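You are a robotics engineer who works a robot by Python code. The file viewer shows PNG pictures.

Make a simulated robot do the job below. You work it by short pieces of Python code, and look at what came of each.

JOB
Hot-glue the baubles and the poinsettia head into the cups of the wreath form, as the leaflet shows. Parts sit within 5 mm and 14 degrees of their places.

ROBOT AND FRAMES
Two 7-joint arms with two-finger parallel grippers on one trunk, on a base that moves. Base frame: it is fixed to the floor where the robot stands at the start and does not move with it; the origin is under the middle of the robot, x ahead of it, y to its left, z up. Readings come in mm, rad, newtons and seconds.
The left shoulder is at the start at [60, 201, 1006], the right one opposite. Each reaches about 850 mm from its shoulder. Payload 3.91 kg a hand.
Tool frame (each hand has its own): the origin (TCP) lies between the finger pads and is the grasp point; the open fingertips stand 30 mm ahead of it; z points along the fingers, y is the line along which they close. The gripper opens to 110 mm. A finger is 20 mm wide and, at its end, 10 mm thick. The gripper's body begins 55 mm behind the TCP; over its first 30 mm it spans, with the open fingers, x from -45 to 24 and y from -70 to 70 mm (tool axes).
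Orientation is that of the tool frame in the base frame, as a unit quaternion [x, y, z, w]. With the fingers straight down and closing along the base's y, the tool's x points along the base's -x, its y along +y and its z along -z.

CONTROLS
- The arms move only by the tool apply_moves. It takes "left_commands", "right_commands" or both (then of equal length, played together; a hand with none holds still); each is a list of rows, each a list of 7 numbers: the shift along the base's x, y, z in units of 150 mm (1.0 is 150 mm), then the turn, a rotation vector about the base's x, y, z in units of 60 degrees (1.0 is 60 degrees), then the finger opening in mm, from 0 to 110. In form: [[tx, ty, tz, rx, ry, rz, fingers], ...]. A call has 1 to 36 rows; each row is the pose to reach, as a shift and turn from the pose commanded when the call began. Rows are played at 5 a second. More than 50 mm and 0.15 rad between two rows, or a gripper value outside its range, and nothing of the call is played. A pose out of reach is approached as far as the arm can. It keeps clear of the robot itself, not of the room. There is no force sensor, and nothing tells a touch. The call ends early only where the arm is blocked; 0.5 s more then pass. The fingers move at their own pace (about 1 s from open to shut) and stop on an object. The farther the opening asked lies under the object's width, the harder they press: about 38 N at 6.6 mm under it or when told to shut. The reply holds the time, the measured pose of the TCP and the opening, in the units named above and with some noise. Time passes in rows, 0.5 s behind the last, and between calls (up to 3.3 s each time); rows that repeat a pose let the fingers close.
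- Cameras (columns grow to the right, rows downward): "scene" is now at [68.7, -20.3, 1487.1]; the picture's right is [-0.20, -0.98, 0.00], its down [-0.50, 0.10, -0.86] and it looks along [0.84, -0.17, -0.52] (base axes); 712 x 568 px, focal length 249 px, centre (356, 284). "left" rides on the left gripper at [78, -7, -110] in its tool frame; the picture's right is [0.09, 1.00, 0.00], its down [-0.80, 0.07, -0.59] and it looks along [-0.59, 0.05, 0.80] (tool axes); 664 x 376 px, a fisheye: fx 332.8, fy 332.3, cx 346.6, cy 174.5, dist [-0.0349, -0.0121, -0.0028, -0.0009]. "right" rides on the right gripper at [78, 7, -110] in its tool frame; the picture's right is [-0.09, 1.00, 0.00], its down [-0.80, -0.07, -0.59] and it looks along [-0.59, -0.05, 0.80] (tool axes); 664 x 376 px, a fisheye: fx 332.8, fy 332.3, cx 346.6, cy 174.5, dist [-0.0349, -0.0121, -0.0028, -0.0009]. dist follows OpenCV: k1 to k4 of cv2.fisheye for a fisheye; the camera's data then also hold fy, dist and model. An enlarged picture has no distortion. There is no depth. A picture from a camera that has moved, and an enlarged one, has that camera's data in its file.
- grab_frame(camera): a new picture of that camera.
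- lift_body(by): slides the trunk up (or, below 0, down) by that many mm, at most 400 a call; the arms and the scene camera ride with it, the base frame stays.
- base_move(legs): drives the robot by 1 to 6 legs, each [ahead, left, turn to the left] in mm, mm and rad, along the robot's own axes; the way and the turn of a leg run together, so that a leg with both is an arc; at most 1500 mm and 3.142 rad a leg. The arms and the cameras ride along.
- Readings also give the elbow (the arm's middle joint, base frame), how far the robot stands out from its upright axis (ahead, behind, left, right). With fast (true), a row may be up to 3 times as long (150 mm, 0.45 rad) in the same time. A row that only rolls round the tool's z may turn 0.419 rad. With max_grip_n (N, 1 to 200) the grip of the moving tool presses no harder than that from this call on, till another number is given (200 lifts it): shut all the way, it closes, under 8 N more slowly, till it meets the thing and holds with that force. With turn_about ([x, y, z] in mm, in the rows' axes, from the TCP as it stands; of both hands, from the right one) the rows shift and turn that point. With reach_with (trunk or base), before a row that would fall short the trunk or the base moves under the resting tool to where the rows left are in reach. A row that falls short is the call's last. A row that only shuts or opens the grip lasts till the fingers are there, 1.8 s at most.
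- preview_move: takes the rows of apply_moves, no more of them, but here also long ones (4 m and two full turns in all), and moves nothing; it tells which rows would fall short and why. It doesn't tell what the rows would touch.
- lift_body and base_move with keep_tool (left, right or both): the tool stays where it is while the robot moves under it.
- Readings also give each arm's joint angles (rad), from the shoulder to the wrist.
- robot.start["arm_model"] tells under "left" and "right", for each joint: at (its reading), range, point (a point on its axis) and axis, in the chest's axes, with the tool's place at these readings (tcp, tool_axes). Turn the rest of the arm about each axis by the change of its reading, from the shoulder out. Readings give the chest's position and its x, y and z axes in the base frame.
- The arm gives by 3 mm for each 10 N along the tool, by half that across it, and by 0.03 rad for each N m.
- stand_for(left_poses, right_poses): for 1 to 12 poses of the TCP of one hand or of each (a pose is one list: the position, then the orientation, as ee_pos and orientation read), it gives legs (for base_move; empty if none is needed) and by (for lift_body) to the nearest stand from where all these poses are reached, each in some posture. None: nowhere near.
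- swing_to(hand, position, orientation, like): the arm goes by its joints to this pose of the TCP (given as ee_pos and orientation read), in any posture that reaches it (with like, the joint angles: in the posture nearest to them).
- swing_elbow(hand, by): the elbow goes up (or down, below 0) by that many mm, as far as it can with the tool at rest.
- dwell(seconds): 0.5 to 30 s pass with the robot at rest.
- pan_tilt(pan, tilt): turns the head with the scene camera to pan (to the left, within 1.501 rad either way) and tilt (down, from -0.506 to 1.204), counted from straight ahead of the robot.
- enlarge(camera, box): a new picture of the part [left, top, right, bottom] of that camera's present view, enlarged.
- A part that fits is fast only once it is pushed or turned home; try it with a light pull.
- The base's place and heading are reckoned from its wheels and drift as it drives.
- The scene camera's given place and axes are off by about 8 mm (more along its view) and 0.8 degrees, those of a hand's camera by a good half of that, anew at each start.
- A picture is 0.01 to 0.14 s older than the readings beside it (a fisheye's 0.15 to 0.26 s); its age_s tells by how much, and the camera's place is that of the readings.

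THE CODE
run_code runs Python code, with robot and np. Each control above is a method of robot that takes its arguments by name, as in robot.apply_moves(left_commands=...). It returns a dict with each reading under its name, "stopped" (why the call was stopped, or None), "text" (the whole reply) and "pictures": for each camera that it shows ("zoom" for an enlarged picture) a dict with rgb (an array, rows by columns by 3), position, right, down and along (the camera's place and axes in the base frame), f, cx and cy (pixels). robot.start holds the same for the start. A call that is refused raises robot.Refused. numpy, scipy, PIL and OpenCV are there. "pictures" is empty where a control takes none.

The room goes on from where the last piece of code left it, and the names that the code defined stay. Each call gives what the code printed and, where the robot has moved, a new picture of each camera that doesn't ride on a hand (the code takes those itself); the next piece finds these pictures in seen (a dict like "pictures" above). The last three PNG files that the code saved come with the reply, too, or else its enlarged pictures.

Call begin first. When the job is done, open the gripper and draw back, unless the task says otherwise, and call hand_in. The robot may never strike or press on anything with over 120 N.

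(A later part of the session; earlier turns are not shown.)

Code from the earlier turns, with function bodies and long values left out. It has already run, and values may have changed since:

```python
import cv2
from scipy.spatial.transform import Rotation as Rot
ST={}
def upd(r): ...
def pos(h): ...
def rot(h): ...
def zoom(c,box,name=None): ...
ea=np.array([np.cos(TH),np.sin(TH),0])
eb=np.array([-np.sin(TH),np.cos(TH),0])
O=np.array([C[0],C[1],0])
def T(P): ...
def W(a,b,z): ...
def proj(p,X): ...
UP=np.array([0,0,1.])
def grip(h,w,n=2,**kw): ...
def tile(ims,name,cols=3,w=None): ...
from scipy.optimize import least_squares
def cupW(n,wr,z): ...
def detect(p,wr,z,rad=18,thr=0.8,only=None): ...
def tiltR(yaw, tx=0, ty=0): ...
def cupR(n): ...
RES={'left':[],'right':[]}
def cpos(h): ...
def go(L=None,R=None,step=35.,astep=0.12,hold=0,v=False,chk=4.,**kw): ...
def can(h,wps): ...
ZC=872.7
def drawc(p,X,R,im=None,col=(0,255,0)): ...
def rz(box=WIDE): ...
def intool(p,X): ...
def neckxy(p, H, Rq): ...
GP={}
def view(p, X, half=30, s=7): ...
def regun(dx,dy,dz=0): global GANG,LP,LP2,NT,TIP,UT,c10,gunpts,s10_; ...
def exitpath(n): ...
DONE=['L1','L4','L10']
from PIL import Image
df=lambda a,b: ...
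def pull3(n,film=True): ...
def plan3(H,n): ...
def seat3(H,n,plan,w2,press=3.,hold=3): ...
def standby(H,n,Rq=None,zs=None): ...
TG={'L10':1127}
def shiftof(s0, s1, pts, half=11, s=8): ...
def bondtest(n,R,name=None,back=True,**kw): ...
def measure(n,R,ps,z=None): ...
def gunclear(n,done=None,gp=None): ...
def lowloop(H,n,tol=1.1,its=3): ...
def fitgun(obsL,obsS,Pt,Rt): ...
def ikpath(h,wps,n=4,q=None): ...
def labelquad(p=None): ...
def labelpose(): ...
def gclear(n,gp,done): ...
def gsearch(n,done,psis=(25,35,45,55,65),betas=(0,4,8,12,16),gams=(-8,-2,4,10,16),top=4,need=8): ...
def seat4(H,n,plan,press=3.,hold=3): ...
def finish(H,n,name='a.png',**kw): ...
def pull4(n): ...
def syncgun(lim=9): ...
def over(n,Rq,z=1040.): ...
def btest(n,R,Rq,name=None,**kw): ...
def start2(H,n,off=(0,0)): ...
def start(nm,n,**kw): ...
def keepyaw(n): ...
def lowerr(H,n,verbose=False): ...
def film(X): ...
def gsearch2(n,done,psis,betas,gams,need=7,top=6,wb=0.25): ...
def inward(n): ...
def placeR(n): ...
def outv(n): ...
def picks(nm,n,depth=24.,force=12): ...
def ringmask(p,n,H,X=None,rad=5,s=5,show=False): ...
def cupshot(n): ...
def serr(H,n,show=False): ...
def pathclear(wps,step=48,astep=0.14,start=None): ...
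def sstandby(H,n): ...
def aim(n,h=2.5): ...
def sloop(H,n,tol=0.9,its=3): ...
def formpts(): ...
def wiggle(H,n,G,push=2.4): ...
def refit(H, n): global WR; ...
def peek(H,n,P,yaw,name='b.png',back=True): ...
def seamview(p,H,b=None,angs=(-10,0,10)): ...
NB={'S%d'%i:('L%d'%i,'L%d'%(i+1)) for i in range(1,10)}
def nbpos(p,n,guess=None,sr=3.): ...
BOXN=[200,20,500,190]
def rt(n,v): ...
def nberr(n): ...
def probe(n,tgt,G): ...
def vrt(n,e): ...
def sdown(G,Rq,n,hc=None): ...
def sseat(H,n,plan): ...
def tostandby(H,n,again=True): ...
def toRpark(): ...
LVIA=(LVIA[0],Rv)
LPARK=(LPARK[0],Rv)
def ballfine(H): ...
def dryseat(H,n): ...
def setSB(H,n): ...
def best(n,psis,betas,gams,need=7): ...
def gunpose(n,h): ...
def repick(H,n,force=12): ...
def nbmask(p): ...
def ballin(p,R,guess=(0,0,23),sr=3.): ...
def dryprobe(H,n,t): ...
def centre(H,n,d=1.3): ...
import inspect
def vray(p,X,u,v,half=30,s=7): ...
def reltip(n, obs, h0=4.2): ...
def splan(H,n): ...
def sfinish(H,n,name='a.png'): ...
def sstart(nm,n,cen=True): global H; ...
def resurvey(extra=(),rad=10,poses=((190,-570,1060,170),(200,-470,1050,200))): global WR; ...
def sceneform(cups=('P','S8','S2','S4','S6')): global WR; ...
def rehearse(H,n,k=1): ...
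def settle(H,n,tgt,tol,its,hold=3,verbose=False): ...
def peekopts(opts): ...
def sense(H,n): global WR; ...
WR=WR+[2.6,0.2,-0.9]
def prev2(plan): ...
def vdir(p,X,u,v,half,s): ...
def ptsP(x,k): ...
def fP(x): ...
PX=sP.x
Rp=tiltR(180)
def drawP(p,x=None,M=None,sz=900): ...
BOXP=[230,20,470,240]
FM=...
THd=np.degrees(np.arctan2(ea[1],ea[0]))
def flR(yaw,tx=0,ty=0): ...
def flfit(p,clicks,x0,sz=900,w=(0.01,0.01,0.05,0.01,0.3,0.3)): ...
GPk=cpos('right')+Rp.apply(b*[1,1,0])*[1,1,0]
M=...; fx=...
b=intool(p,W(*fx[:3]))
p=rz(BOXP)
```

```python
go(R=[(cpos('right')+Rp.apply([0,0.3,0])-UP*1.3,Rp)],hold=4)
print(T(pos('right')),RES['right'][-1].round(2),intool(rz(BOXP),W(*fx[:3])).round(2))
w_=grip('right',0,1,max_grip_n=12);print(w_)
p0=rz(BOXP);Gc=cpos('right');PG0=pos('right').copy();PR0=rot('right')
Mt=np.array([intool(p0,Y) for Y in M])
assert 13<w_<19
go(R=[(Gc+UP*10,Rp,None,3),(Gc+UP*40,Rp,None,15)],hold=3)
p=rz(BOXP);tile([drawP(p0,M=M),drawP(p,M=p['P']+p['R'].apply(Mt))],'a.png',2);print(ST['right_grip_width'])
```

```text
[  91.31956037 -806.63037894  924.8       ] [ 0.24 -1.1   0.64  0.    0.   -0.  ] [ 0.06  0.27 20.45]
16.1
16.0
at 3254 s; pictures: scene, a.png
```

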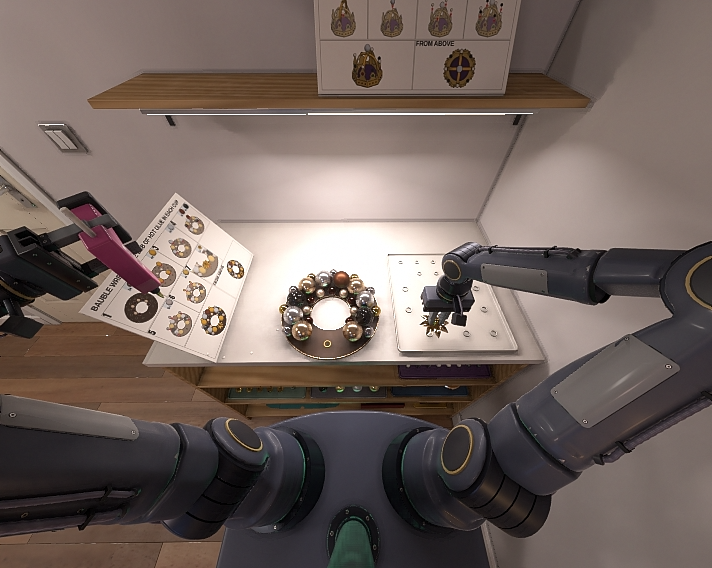

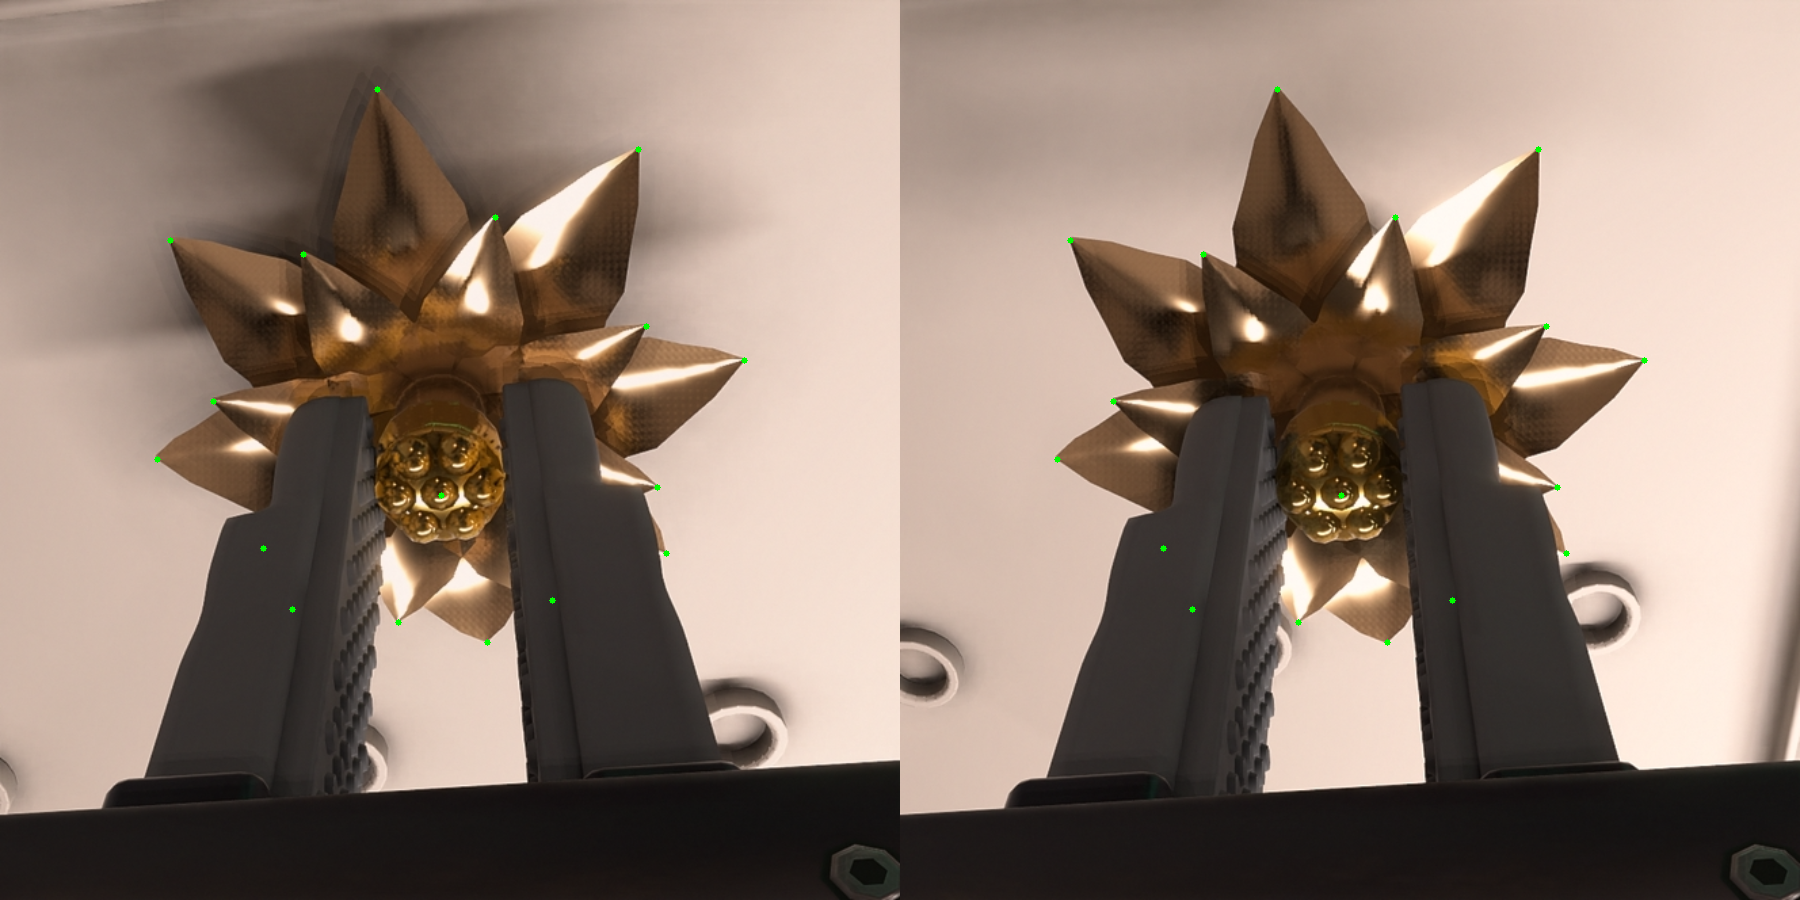

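```python
n='P';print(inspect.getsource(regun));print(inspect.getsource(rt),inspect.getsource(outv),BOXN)
NB['P']=('L1','L10');BOXN_old=list(BOXN)
H=dict(n='P',b=np.array([0.06,0.2,38.05]),R=15.6,Rp=Rp,Mt=Mt,mode='nb',hc=9.5)
Rq=H['Rq']=tiltR(179.3);G=cupW(n,WR,890.9)-Rq.apply(H['b']);print(T(G))
wps=[(W(100,-790,1020),Rq),(G+UP*85+ea*50,Rq),(G+UP*85,Rq),(G-UP*3,Rq)];print(can('right',wps))
go(R=wps[:2],hold=3,chk=9)
BOXN=[150,0,540,260]
p=rz(BOXN);ds=detect(p,WR,ZC,rad=10,thr=0.6,only=['P']);print({k:(T(O+v[2]-cupW(k,WR,ZC)).round(1),v[1]) for k,v in ds.items()})
Y=nbpos(p,n,sr=6);print([T(O+y-cupW(c,WR,902)).round(1) for y,c in zip(Y,NB[n])])
im=p['rgb'].copy();tile([drawc(p,Y[0],27.3),drawc(p,Y[1],27.3)],'a.png',2)
```

```text
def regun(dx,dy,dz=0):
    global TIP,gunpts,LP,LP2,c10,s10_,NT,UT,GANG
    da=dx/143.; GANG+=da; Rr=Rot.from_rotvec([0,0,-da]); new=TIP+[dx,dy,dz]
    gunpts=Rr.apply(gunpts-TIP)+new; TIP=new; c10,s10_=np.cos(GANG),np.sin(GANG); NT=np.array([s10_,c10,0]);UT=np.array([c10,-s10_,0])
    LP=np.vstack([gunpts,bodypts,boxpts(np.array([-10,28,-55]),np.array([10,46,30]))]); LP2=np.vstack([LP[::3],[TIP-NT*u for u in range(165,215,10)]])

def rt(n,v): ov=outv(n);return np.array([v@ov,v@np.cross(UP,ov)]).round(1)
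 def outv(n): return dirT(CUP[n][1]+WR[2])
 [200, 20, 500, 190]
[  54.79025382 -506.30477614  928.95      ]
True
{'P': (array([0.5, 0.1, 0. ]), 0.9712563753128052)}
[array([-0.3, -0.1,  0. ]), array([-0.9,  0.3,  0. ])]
at 3257 s; pictures: scene, a.png
```

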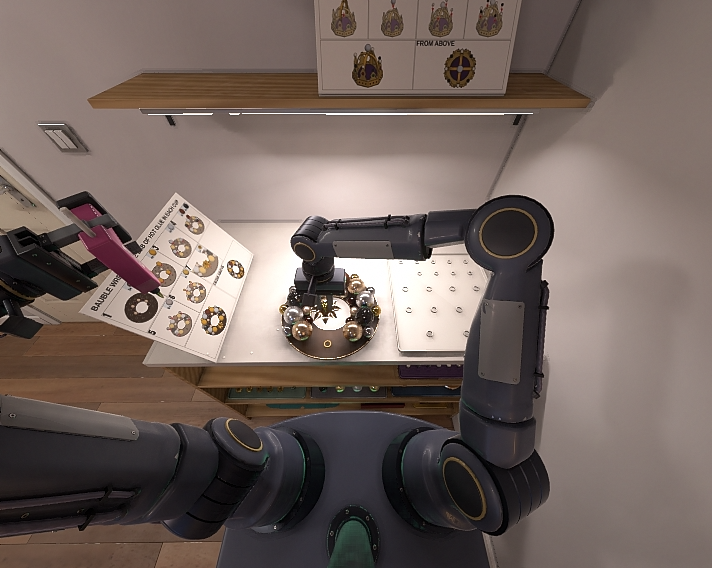

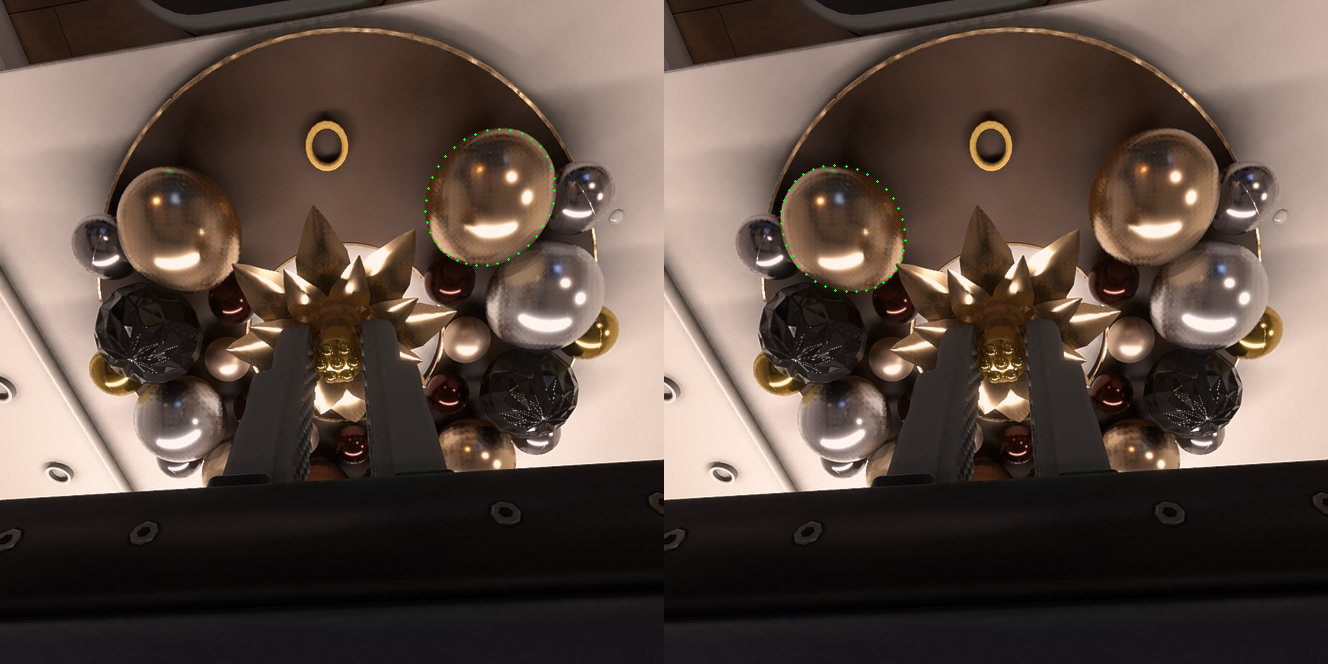

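```python
Q=ds['P'][2];H['rel']=Y-Q*[1,1,0];H['tgt']=np.zeros(2);H['Gs']=G+(Q-cupW(n,WR,ZC))*[1,1,0];G=H['Gs']
H['vi']=view(p,Q)
BOXN=[170,30,520,240]
go(R=[(G+UP*85,Rq)]+sdown(G,Rq,n,9.5)[1:],hold=3)
p=rz(BOXN);Y=nbpos(p,n,sr=4);print(sense(H,n),[rt(n,neckxy(p,H,None)-q_) for q_ in Y-H['rel']])
tile([drawc(p,Y[0],27.3),drawc(p,Y[1],27.3)],'a.png',2)
```

```text
[ 0.35 -0.3 ] [array([ 0. , -0.5]), array([ 0.7, -0.1])]
at 3259 s; pictures: scene, a.png
```

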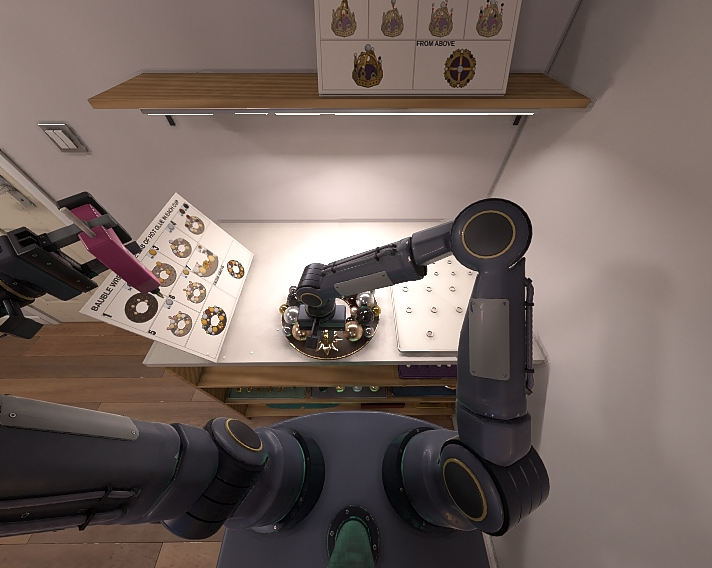

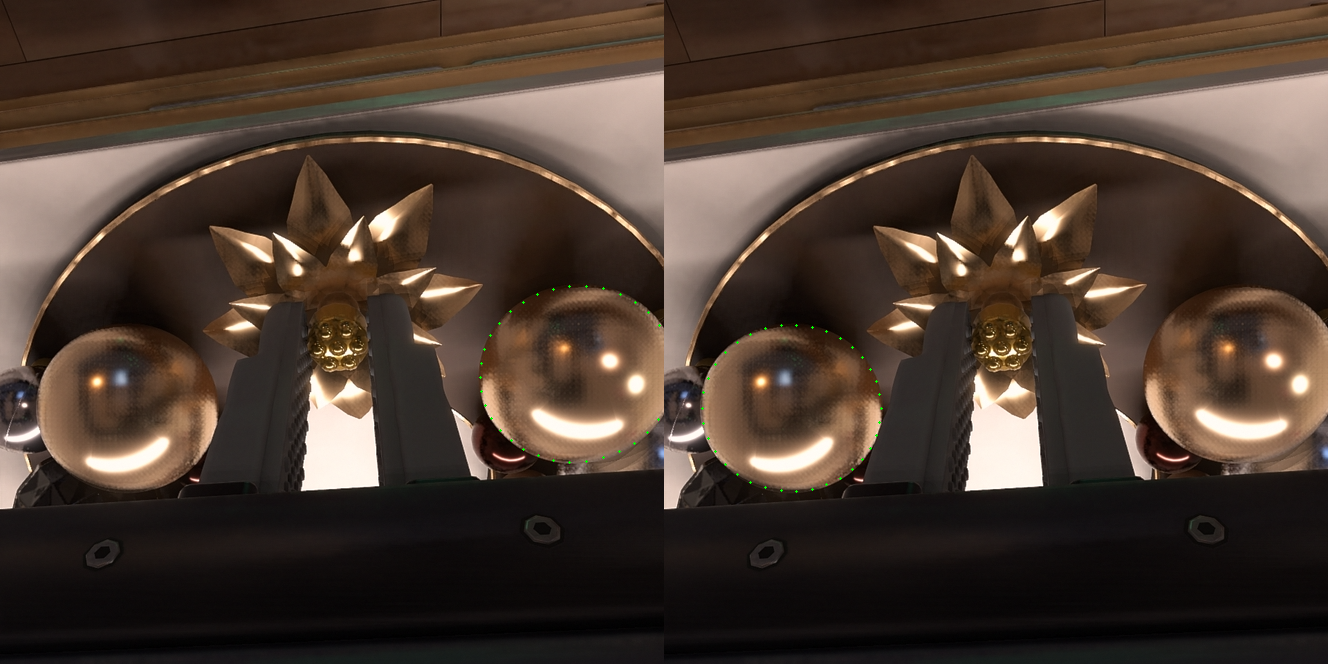

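```python
BOXN=[180,35,535,245]
settle(H,n,H['tgt'],0.5,3,hold=4);G=H['Gs']
for dz in (7,5.5,4,2.5,1,-0.5,-1.5):
    go(R=[(G+UP*dz,Rq,None,1.5)],hold=2,chk=9);lag=RES['right'][-1][2];p=rz(BOXN)
    print(dz,'lag',round(lag,1),'z',round(pos('right')[2],1),sense(H,n).round(1))
    if lag>2.4: break
p=rz(BOXP);Image.fromarray(drawP(p,M=p['P']+p['R'].apply(Mt))).save('a.png')
```

```text
7 lag 0.4 z 936.3 [ 0.1 -0. ]
5.5 lag -0.6 z 933.8 [0.4 0.1]
4 lag -0.8 z 932.1 [ 0.3 -0.8]
2.5 lag -1.1 z 930.3 [ 0.3 -0.4]
1 lag -1.2 z 928.7 [-0.9 -0.6]
     neighbours disagree [[-0.8, -1.2], [-0.5, 0.7]]
-0.5 lag -0.8 z 927.6 [-0.6 -0.2]
-1.5 lag 0.2 z 927.6 [-0.5 -0.5]
at 3264 s; pictures: scene, a.png
```

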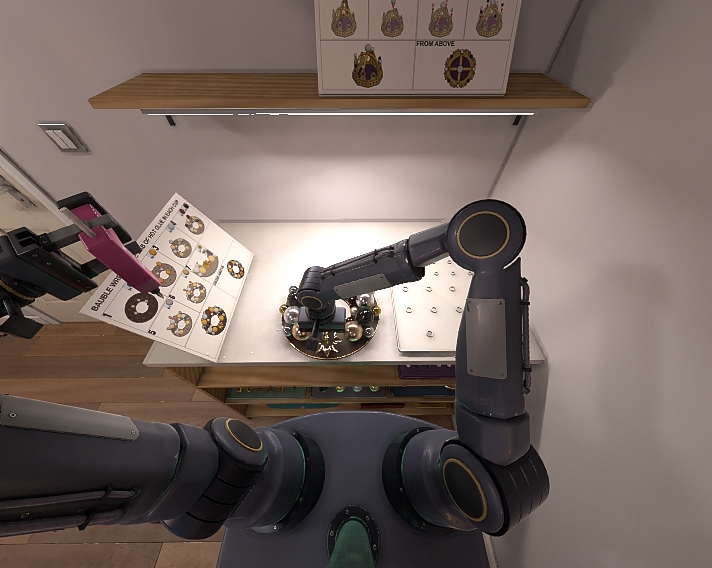

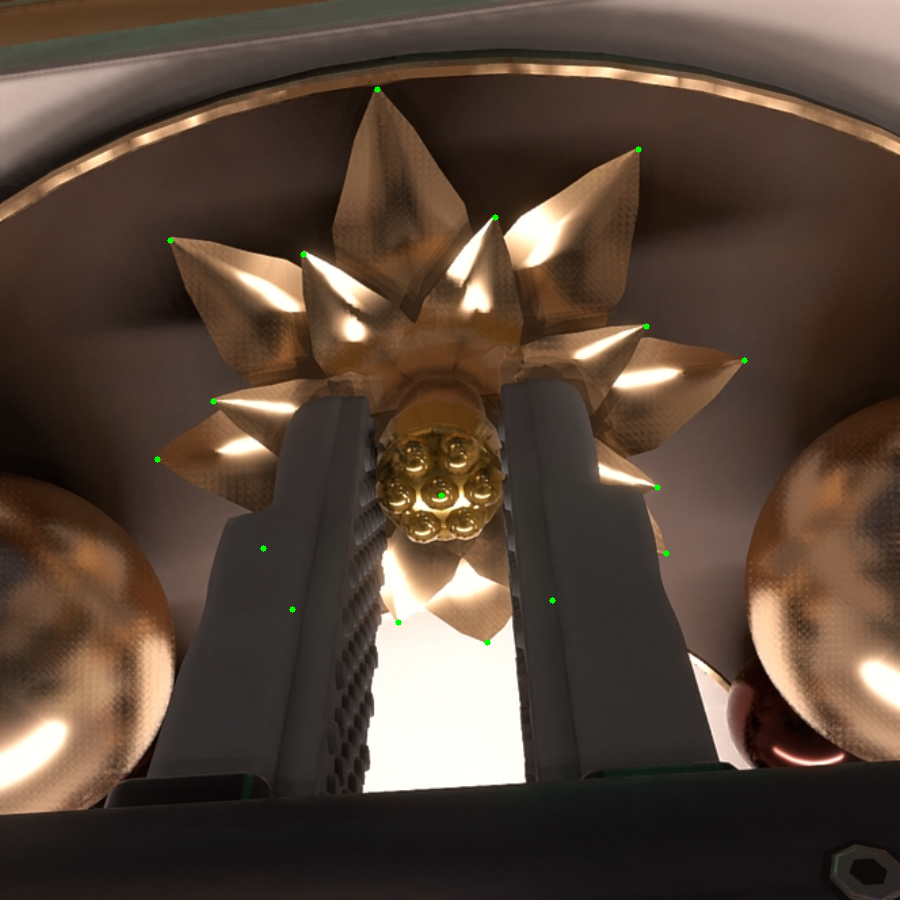

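```python
go(R=[(G-UP*3,Rq,None,1.5)],hold=2,chk=9);print('lag',RES['right'][-1][2].round(1),pos('right')[2])
H['Gs']=G=G-UP*1.0
go(R=[(G-UP*1.5,Rq,None,1.5)],hold=2,chk=9);H['lag0']=RES['right'][-1][2];print('lag0',H['lag0'].round(1),sense(H,n))
go(R=[(G+UP*9.5,Rq,None,3)],hold=3);H['tgt']=np.array([-0.3,-0.3])
centre(H,n,1.2)
p=rz(BOXP);Image.fromarray(drawP(p,M=p['P']+p['R'].apply(Mt))).save('a.png')
```

```text
lag 1.7 927.6
     neighbours disagree [[-1.1, -1.5], [-0.4, 0.3]]
lag0 1.2 [-0.75 -0.6 ]
  probe [0.8 0.3] lag -1.1 IN [ 0.5 -0. ]
     neighbours disagree [[-3.7, -2.0], [-3.2, 0.6]]
  probe [-2.5 -0.8] lag 1.6 IN [-3.4 -0.7]
  probe [-0.6  1.4] lag -0.0 IN [-0.3  0.8]
  probe [ 0.8 -1. ] lag 2.4 rim None
  centre [-0.26  0.42]
at 3289 s; pictures: scene, a.png
```

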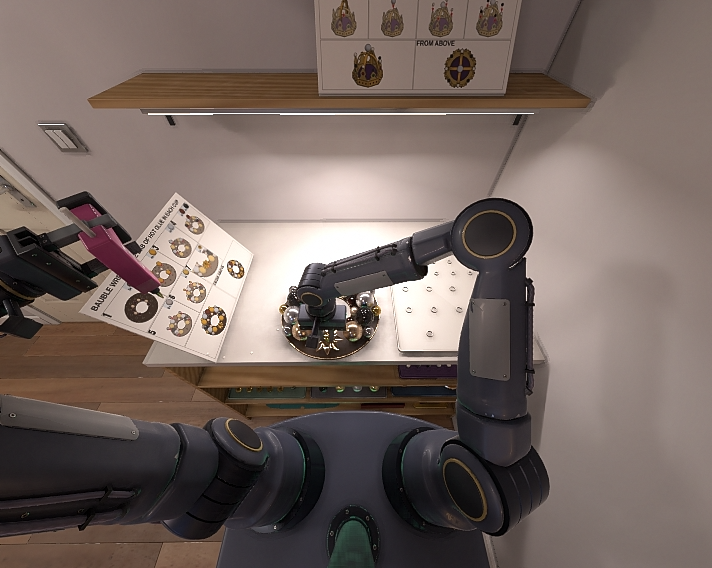

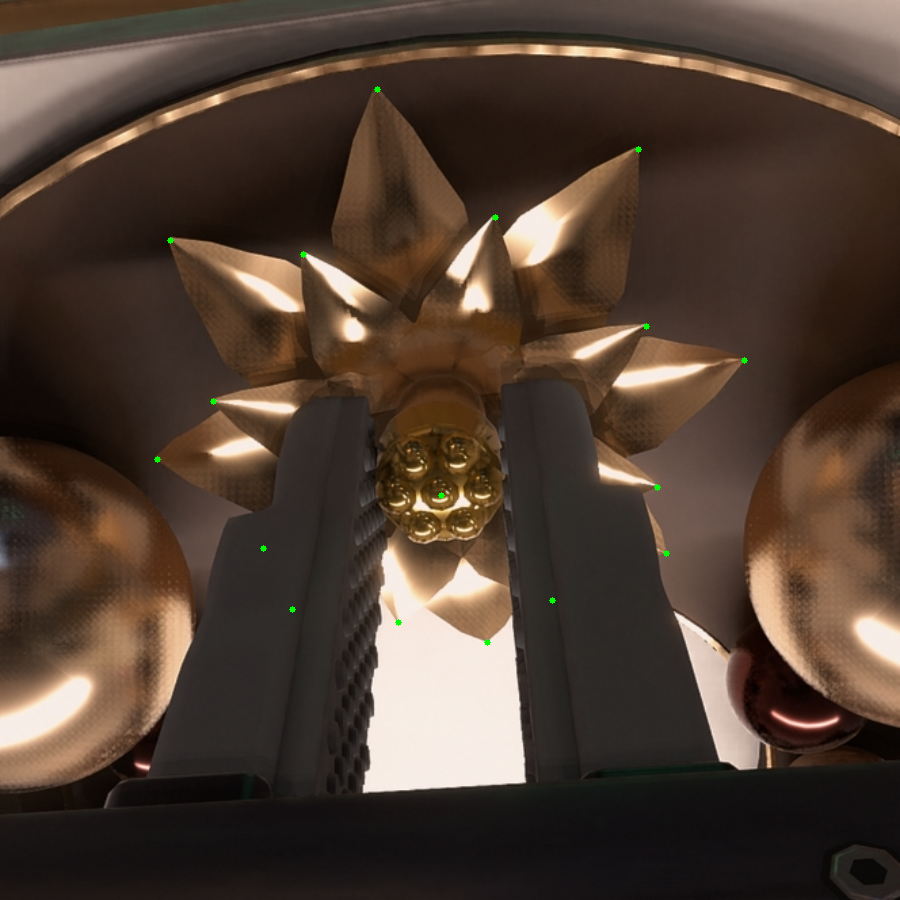

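```python
H['tgt']=np.array([-0.1,0.5])
k_,o=gsearch2(n,DONE,[35,40,45,50,55,60,65,70,80],[-2,0,2,4],[-6,-2,2,6,10],need=7,top=12,wb=0.35);print(n,k_,[x[:4] for x in o])
cand=[x for x in o if abs(x[0][2])<=6];GP[n]=max(cand or o,key=lambda x:min(x[3],0.25)*20+min(x[1],12)*0.3)[0];print(GP[n],gunclear(n))
setSB(H,n);H['SB']=H['SB']-eb*15;tostandby(H,n);rehearse(H,n,2)
print(T(H['SB']),T(np.array(ST['right_elbow'])));sceneform()
print(can('left',[LVIA,gunpose(n,85),gunpose(n,0)]+[w_[:2] for w_ in exitpath(n)[:4]]))
```

```text
P 92 [((45, 0, 2), 15.3, 106, 0.13), ((45, 0, 6), 19.3, 113, 0.1), ((50, 0, 6), 15.1, 103, 0.16), ((50, 0, 10), 19.5, 109, 0.13), ((55, 0, 10), 15.8, 100, 0.18), ((60, 0, 10), 12.7, 93, 0.24), ((55, 0, 6), 11.5, 95, 0.21), ((45, -2, 2), 15.2, 100, 0.13), ((45, -2, 6), 19.1, 106, 0.11), ((50, -2, 6), 14.6, 97, 0.16), ((50, -2, 10), 18.9, 102, 0.13), ((55, -2, 10), 15.0, 94, 0.19)]
(55, 0, 6) (np.float64(11.7), np.float64(95.4))
  stand-by side 180
  repeat approach [0.8 0.5]
   low t 3298.4 [-0.5 -0.3]
  rehearsal lag -1.0 IN
     neighbours disagree [[0.7, 1.4], [1.6, -0.9]]
  after [1.2 0.2]
   low t 3305.4 [-0.1 -0.9]
   low t 3306.1 [-1.4 -0.4]
  rehearsal lag 0.5 IN
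  after [-1.  2.]
[  55.82897439 -702.48064626 1017.95      ] [-122.6182038  -919.34884708 1367.8       ]
  scene sees {'P': array([ 2.8, -0.9])}
True
at 3311 s; pictures: scene, 4044_zoom.png, 4047_zoom.png, 4049_zoom.png
```

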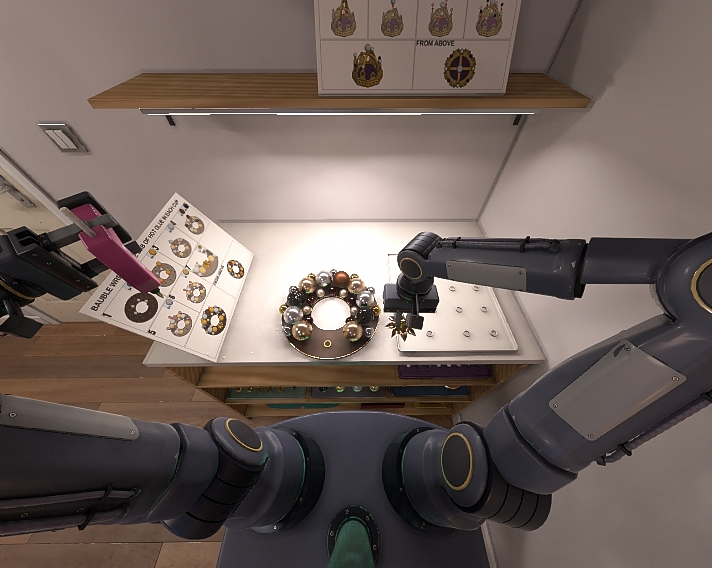

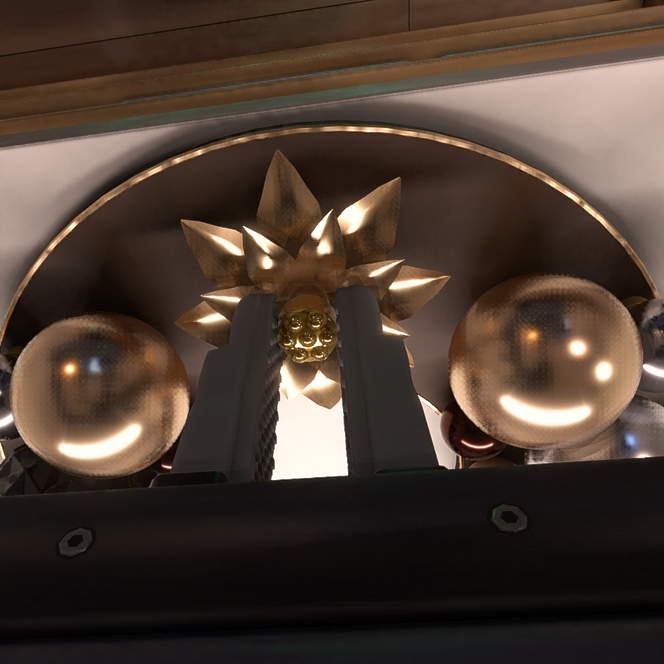

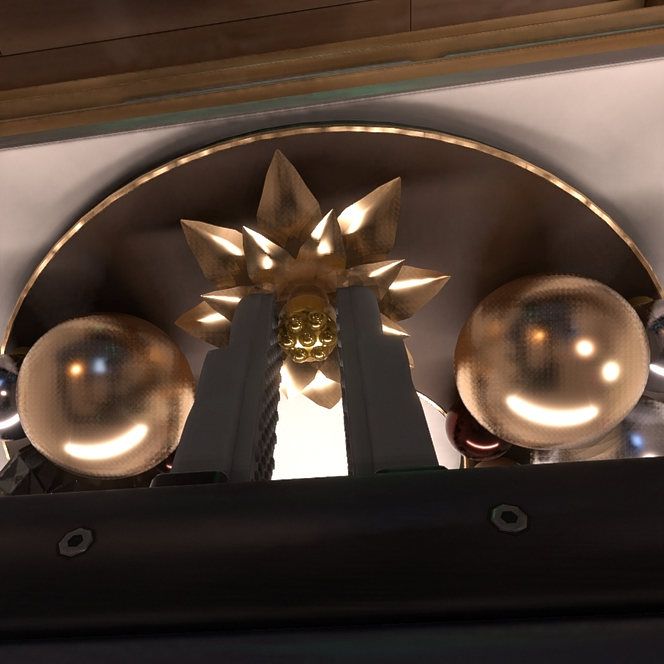

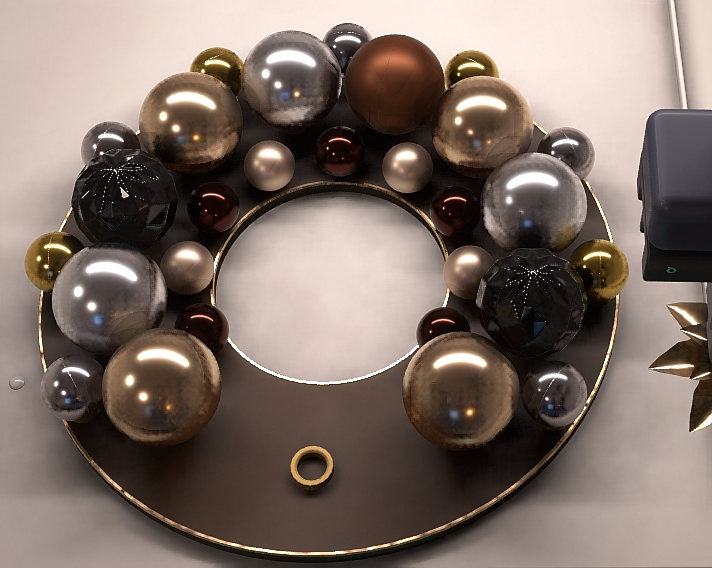

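```python
ps=aim(n,3.2)
plan=splan(H,n);print(prev2(plan))
```

```text
gun tip [ 64.1 112.    4. ] ang 13.7 h [14.85 14.53] grip 57.3
  gun clearance (np.float64(11.5), np.float64(95.4)) (np.float64(23.9), np.float64(60.6)) (np.float64(22.5), np.float64(54.1))
  gun tip [ 63.2 112.5   4.3] ang 13.4 h [14.83 14.53] grip 57.3
  rows 12 delay 3
every row is in reach
True
at 3316 s; pictures: scene, b.png
```

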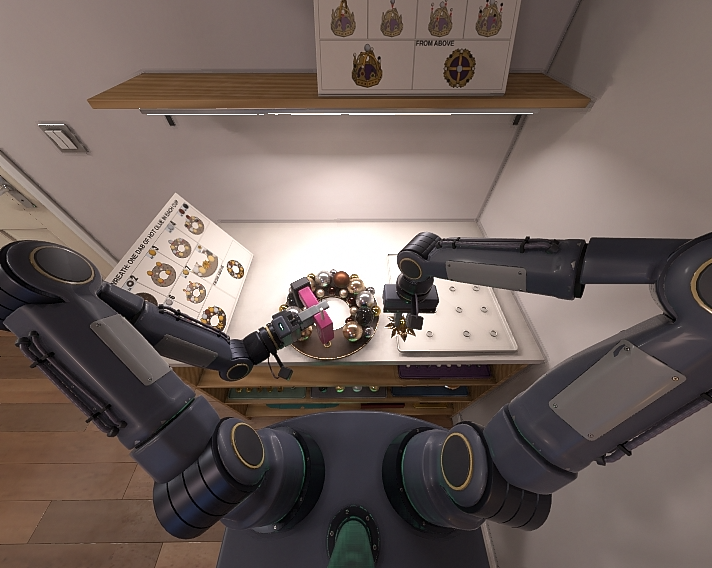

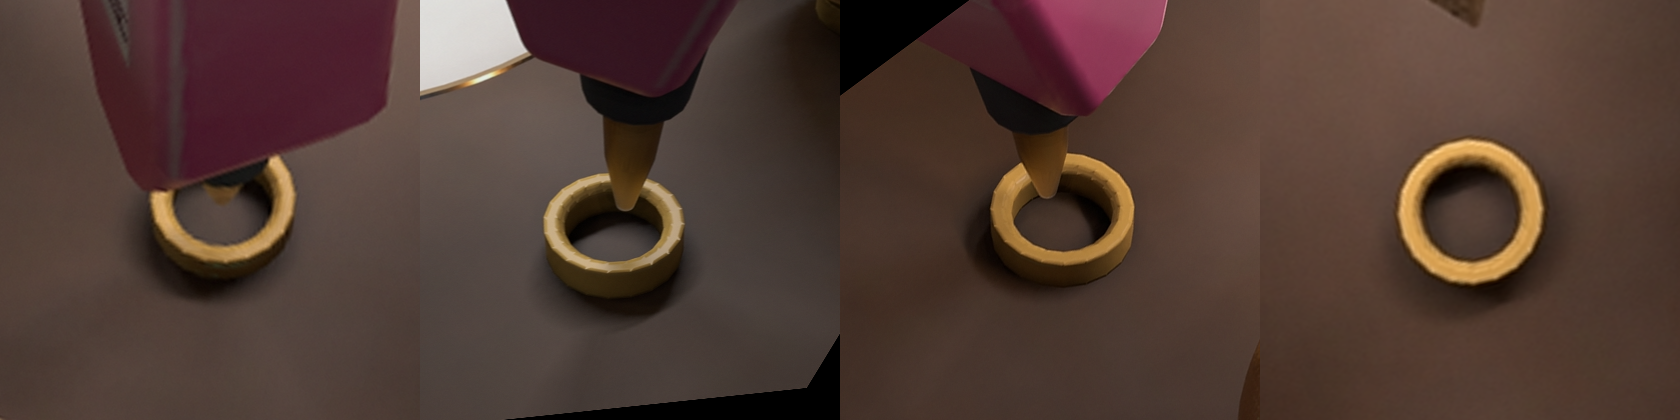

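```python
l=reltip(n,[(ps[0],(222,202),(223,204)),(ps[1],(205,208),(194,221)),(ps[2],(207,194),(222,209))])
assert np.linalg.norm(l[:2])<3
go(L=[(cpos('left')-l*[1,1,0]*0.8,None)],hold=4)
plan=splan(H,n)
ims,w2=pull4(n)
sseat(H,n,plan);G,Rq=H['Gs'],H['Rq']
upd(robot.dwell(seconds=3))
go(R=[(G,Rq)],hold=1,chk=9);pa=rz(BOXP);grip('right',23.5,2);DONE.append(n);TG[n]=ST['time_s']
pb=rz(BOXP);upd(robot.dwell(seconds=28))
tile([cv2.resize(i,(600,600)) for i in ims[:2]]+[drawP(q,M=q['P']+q['R'].apply(Mt),sz=600) for q in (pa,pb)],'a.png',2)
```

```text
tip [-2.2 -0.3  4.5] at rim [-1.8  0. ] lands [-1.2  0.4] res 0.3
  rows 12 delay 3
  pull: t0 3317.1 squeezed 53.5 asked 56.7 got 58.1 snug 57.0 t 3319.4
   low t 3322.3 [0.4 1. ]
   low t 3323.0 [-0.4  0. ]
  seat t 3324.0 lag 2.4 HOME
  press lag 3.4 left grip 57.1
at 3360 s; pictures: scene, a.png
```

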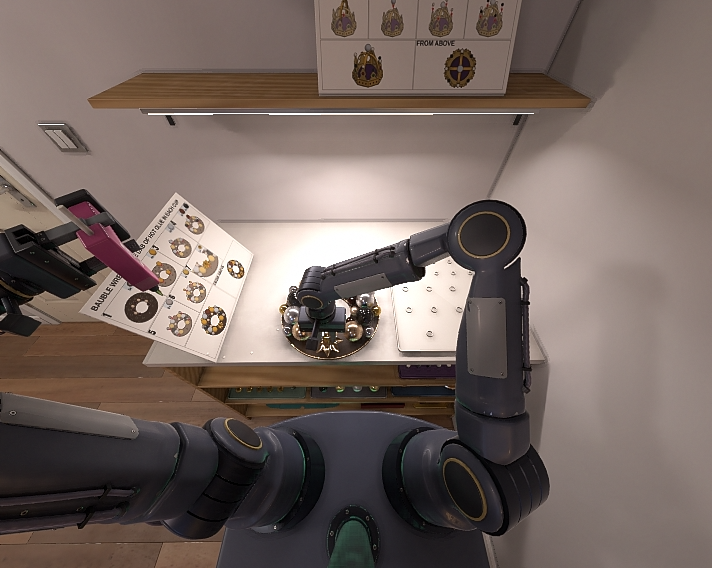

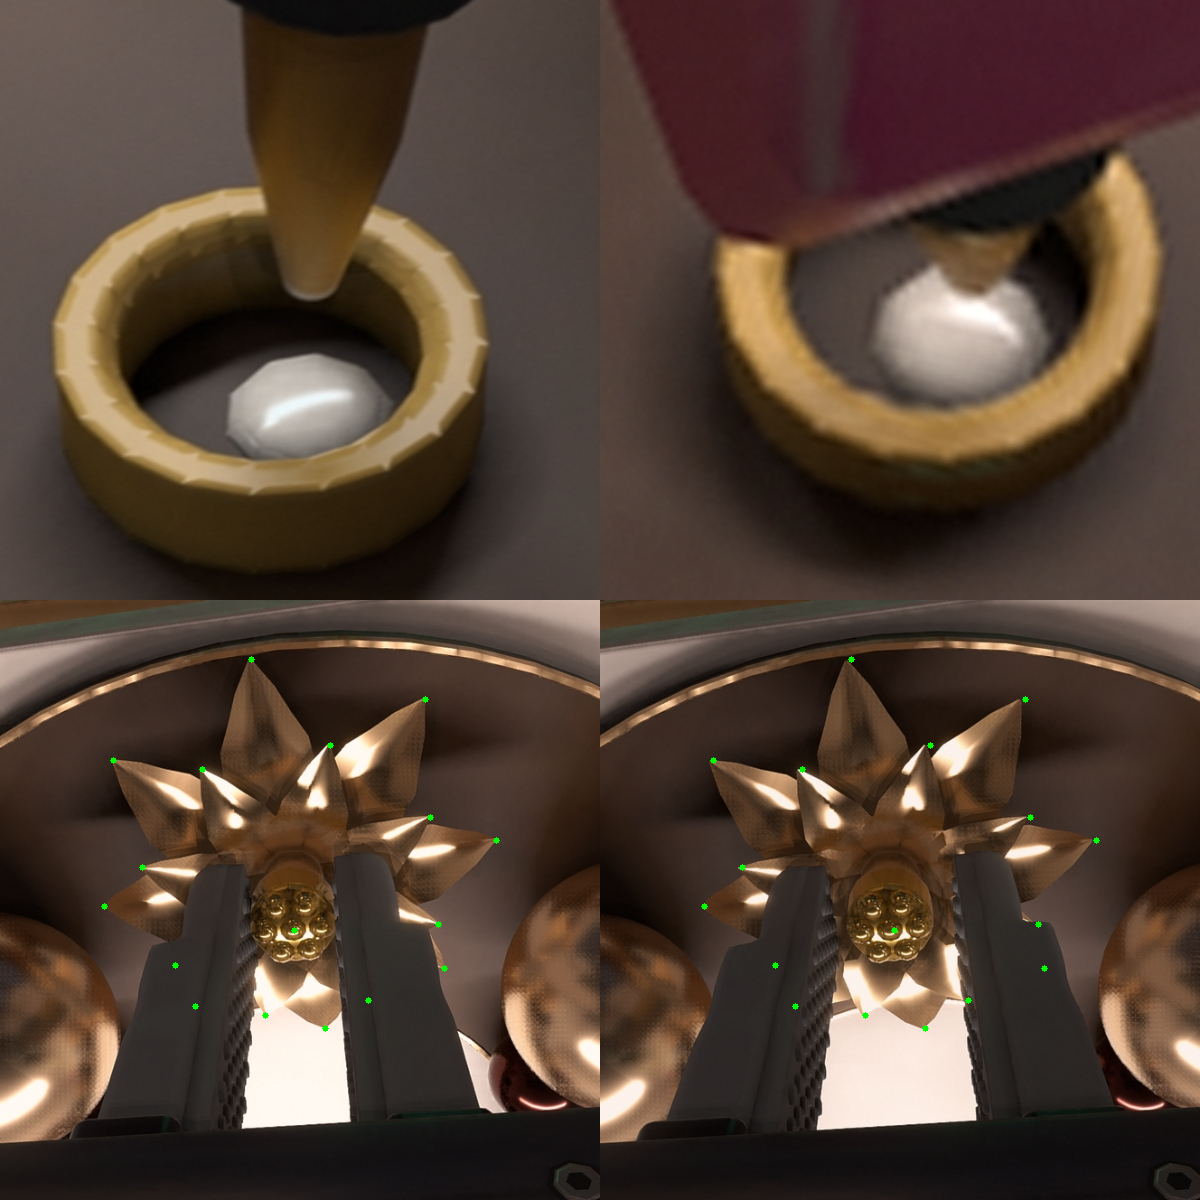

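```python
box=[275,265,395,361];res=[];dfs=[]
for sg,free in ((1,4.2),(-1,5.2)):
    yv=Rq.apply([0,1,0])*sg;s0=zoom('scene',box)
    if sg==-1: free=3.2+1.6
    go(R=[(G+yv*(free+2.2),Rq,None,1.)],hold=2,chk=9);p1=rz(BOXP)
    go(R=[(G,Rq,None,1.)],hold=3,chk=9);s2=zoom('scene',box)
    v=sorted(x[0] for x in shiftof(s0,s2,formpts()[:-1]) if x and x[1]>0.93);res.append(v);dfs+=[drawP(p1,M=p1['P']+p1['R'].apply(Mt),sz=600),cv2.resize(df(s0,s2),(752,600))]
print('BOND TEST',res)
go(R=[(G+UP*15,Rq,None,5),(G+UP*85,Rq,40,30)],hold=2);go(L=[LPARK],step=40,astep=0.1,chk=9);syncgun(15)
tile(dfs,'a.png',2)
```

```text
BOND TEST [[0.1, 0.1, 0.2, 0.3, 0.5, 0.7, 0.8], [0.2, 0.2, 0.3, 0.3, 1.0, 1.2, 4.0]]
  gun tip [ 63.1 112.7   4.5] ang 13.4 h [14.9  14.51] grip 57.1
at 3370 s; pictures: scene, a.png
```

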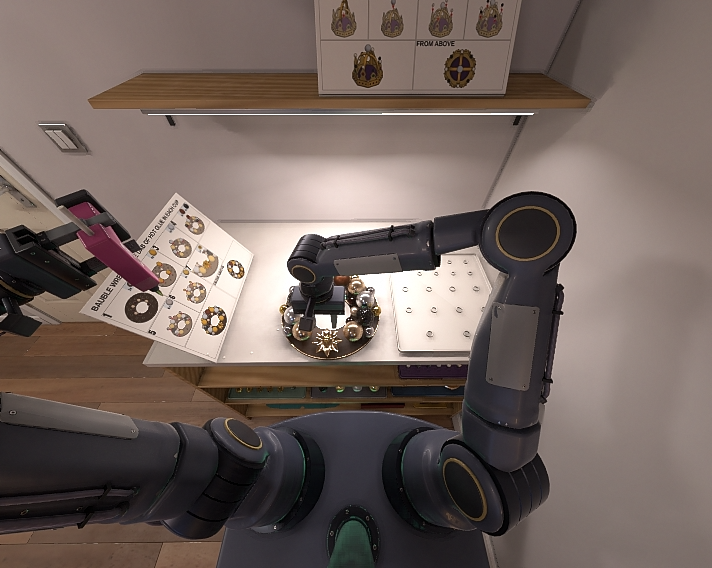

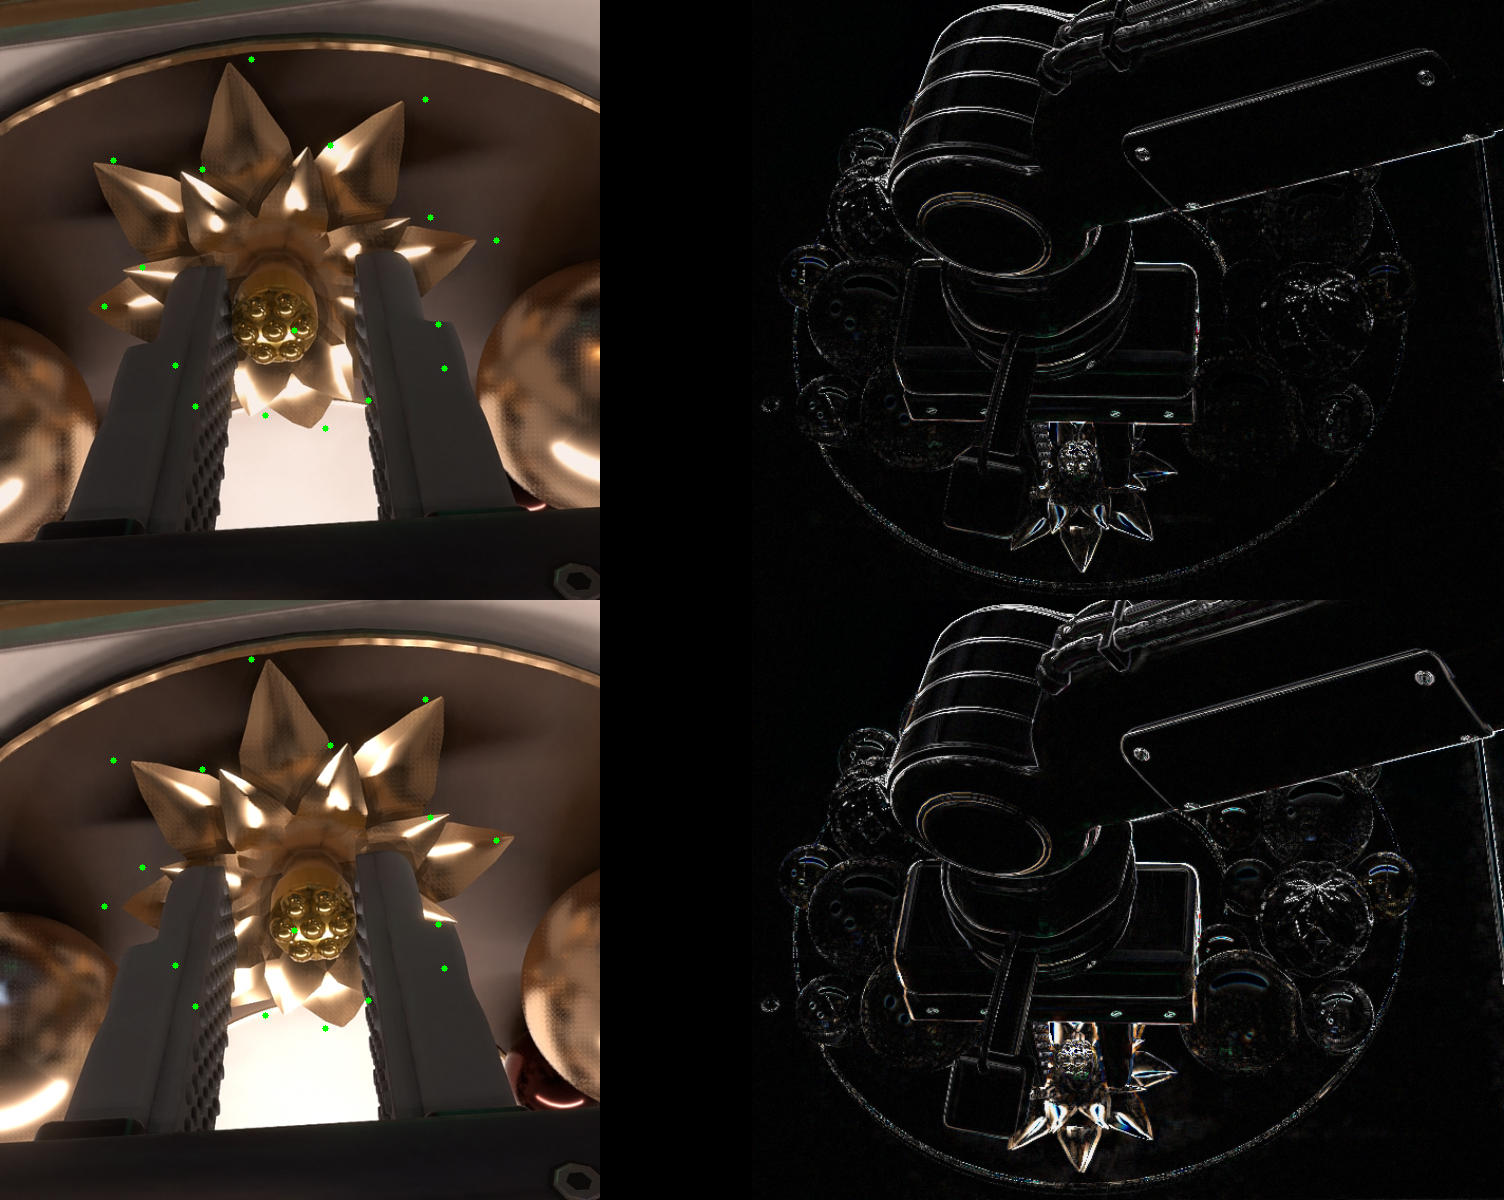

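```python
print([np.round(r[:3],1) for r in RES['right'][-9:]])
go(R=[(G+UP*25,Rq,26,30),(G+UP*8,Rq,None,9),(G,Rq,None,4)],hold=4)
p=rz(BOXP);Image.fromarray(drawP(p,M=p['P']+p['R'].apply(Mt))).save('a.png');print(T(pos('right')),sense(H,n))
```

```text
[array([ 0. , -1.6,  0.9]), array([-0.1, -0.8,  2.4]), array([-0.2, -0.8,  3.4]), array([-0.2, -0.7,  0.8]), array([-0.5, -0.5, -0.2]), array([-2.7,  1.2, -0.2]), array([-2.3,  0.6,  1.5]), array([ 0.2, -1.6, -0.5]), array([-0.7, -2. , -1.4])]
[  54.85211541 -506.95212571  929.3       ] [-0.55  0.1 ]
at 3372 s; pictures: scene, a.png
```

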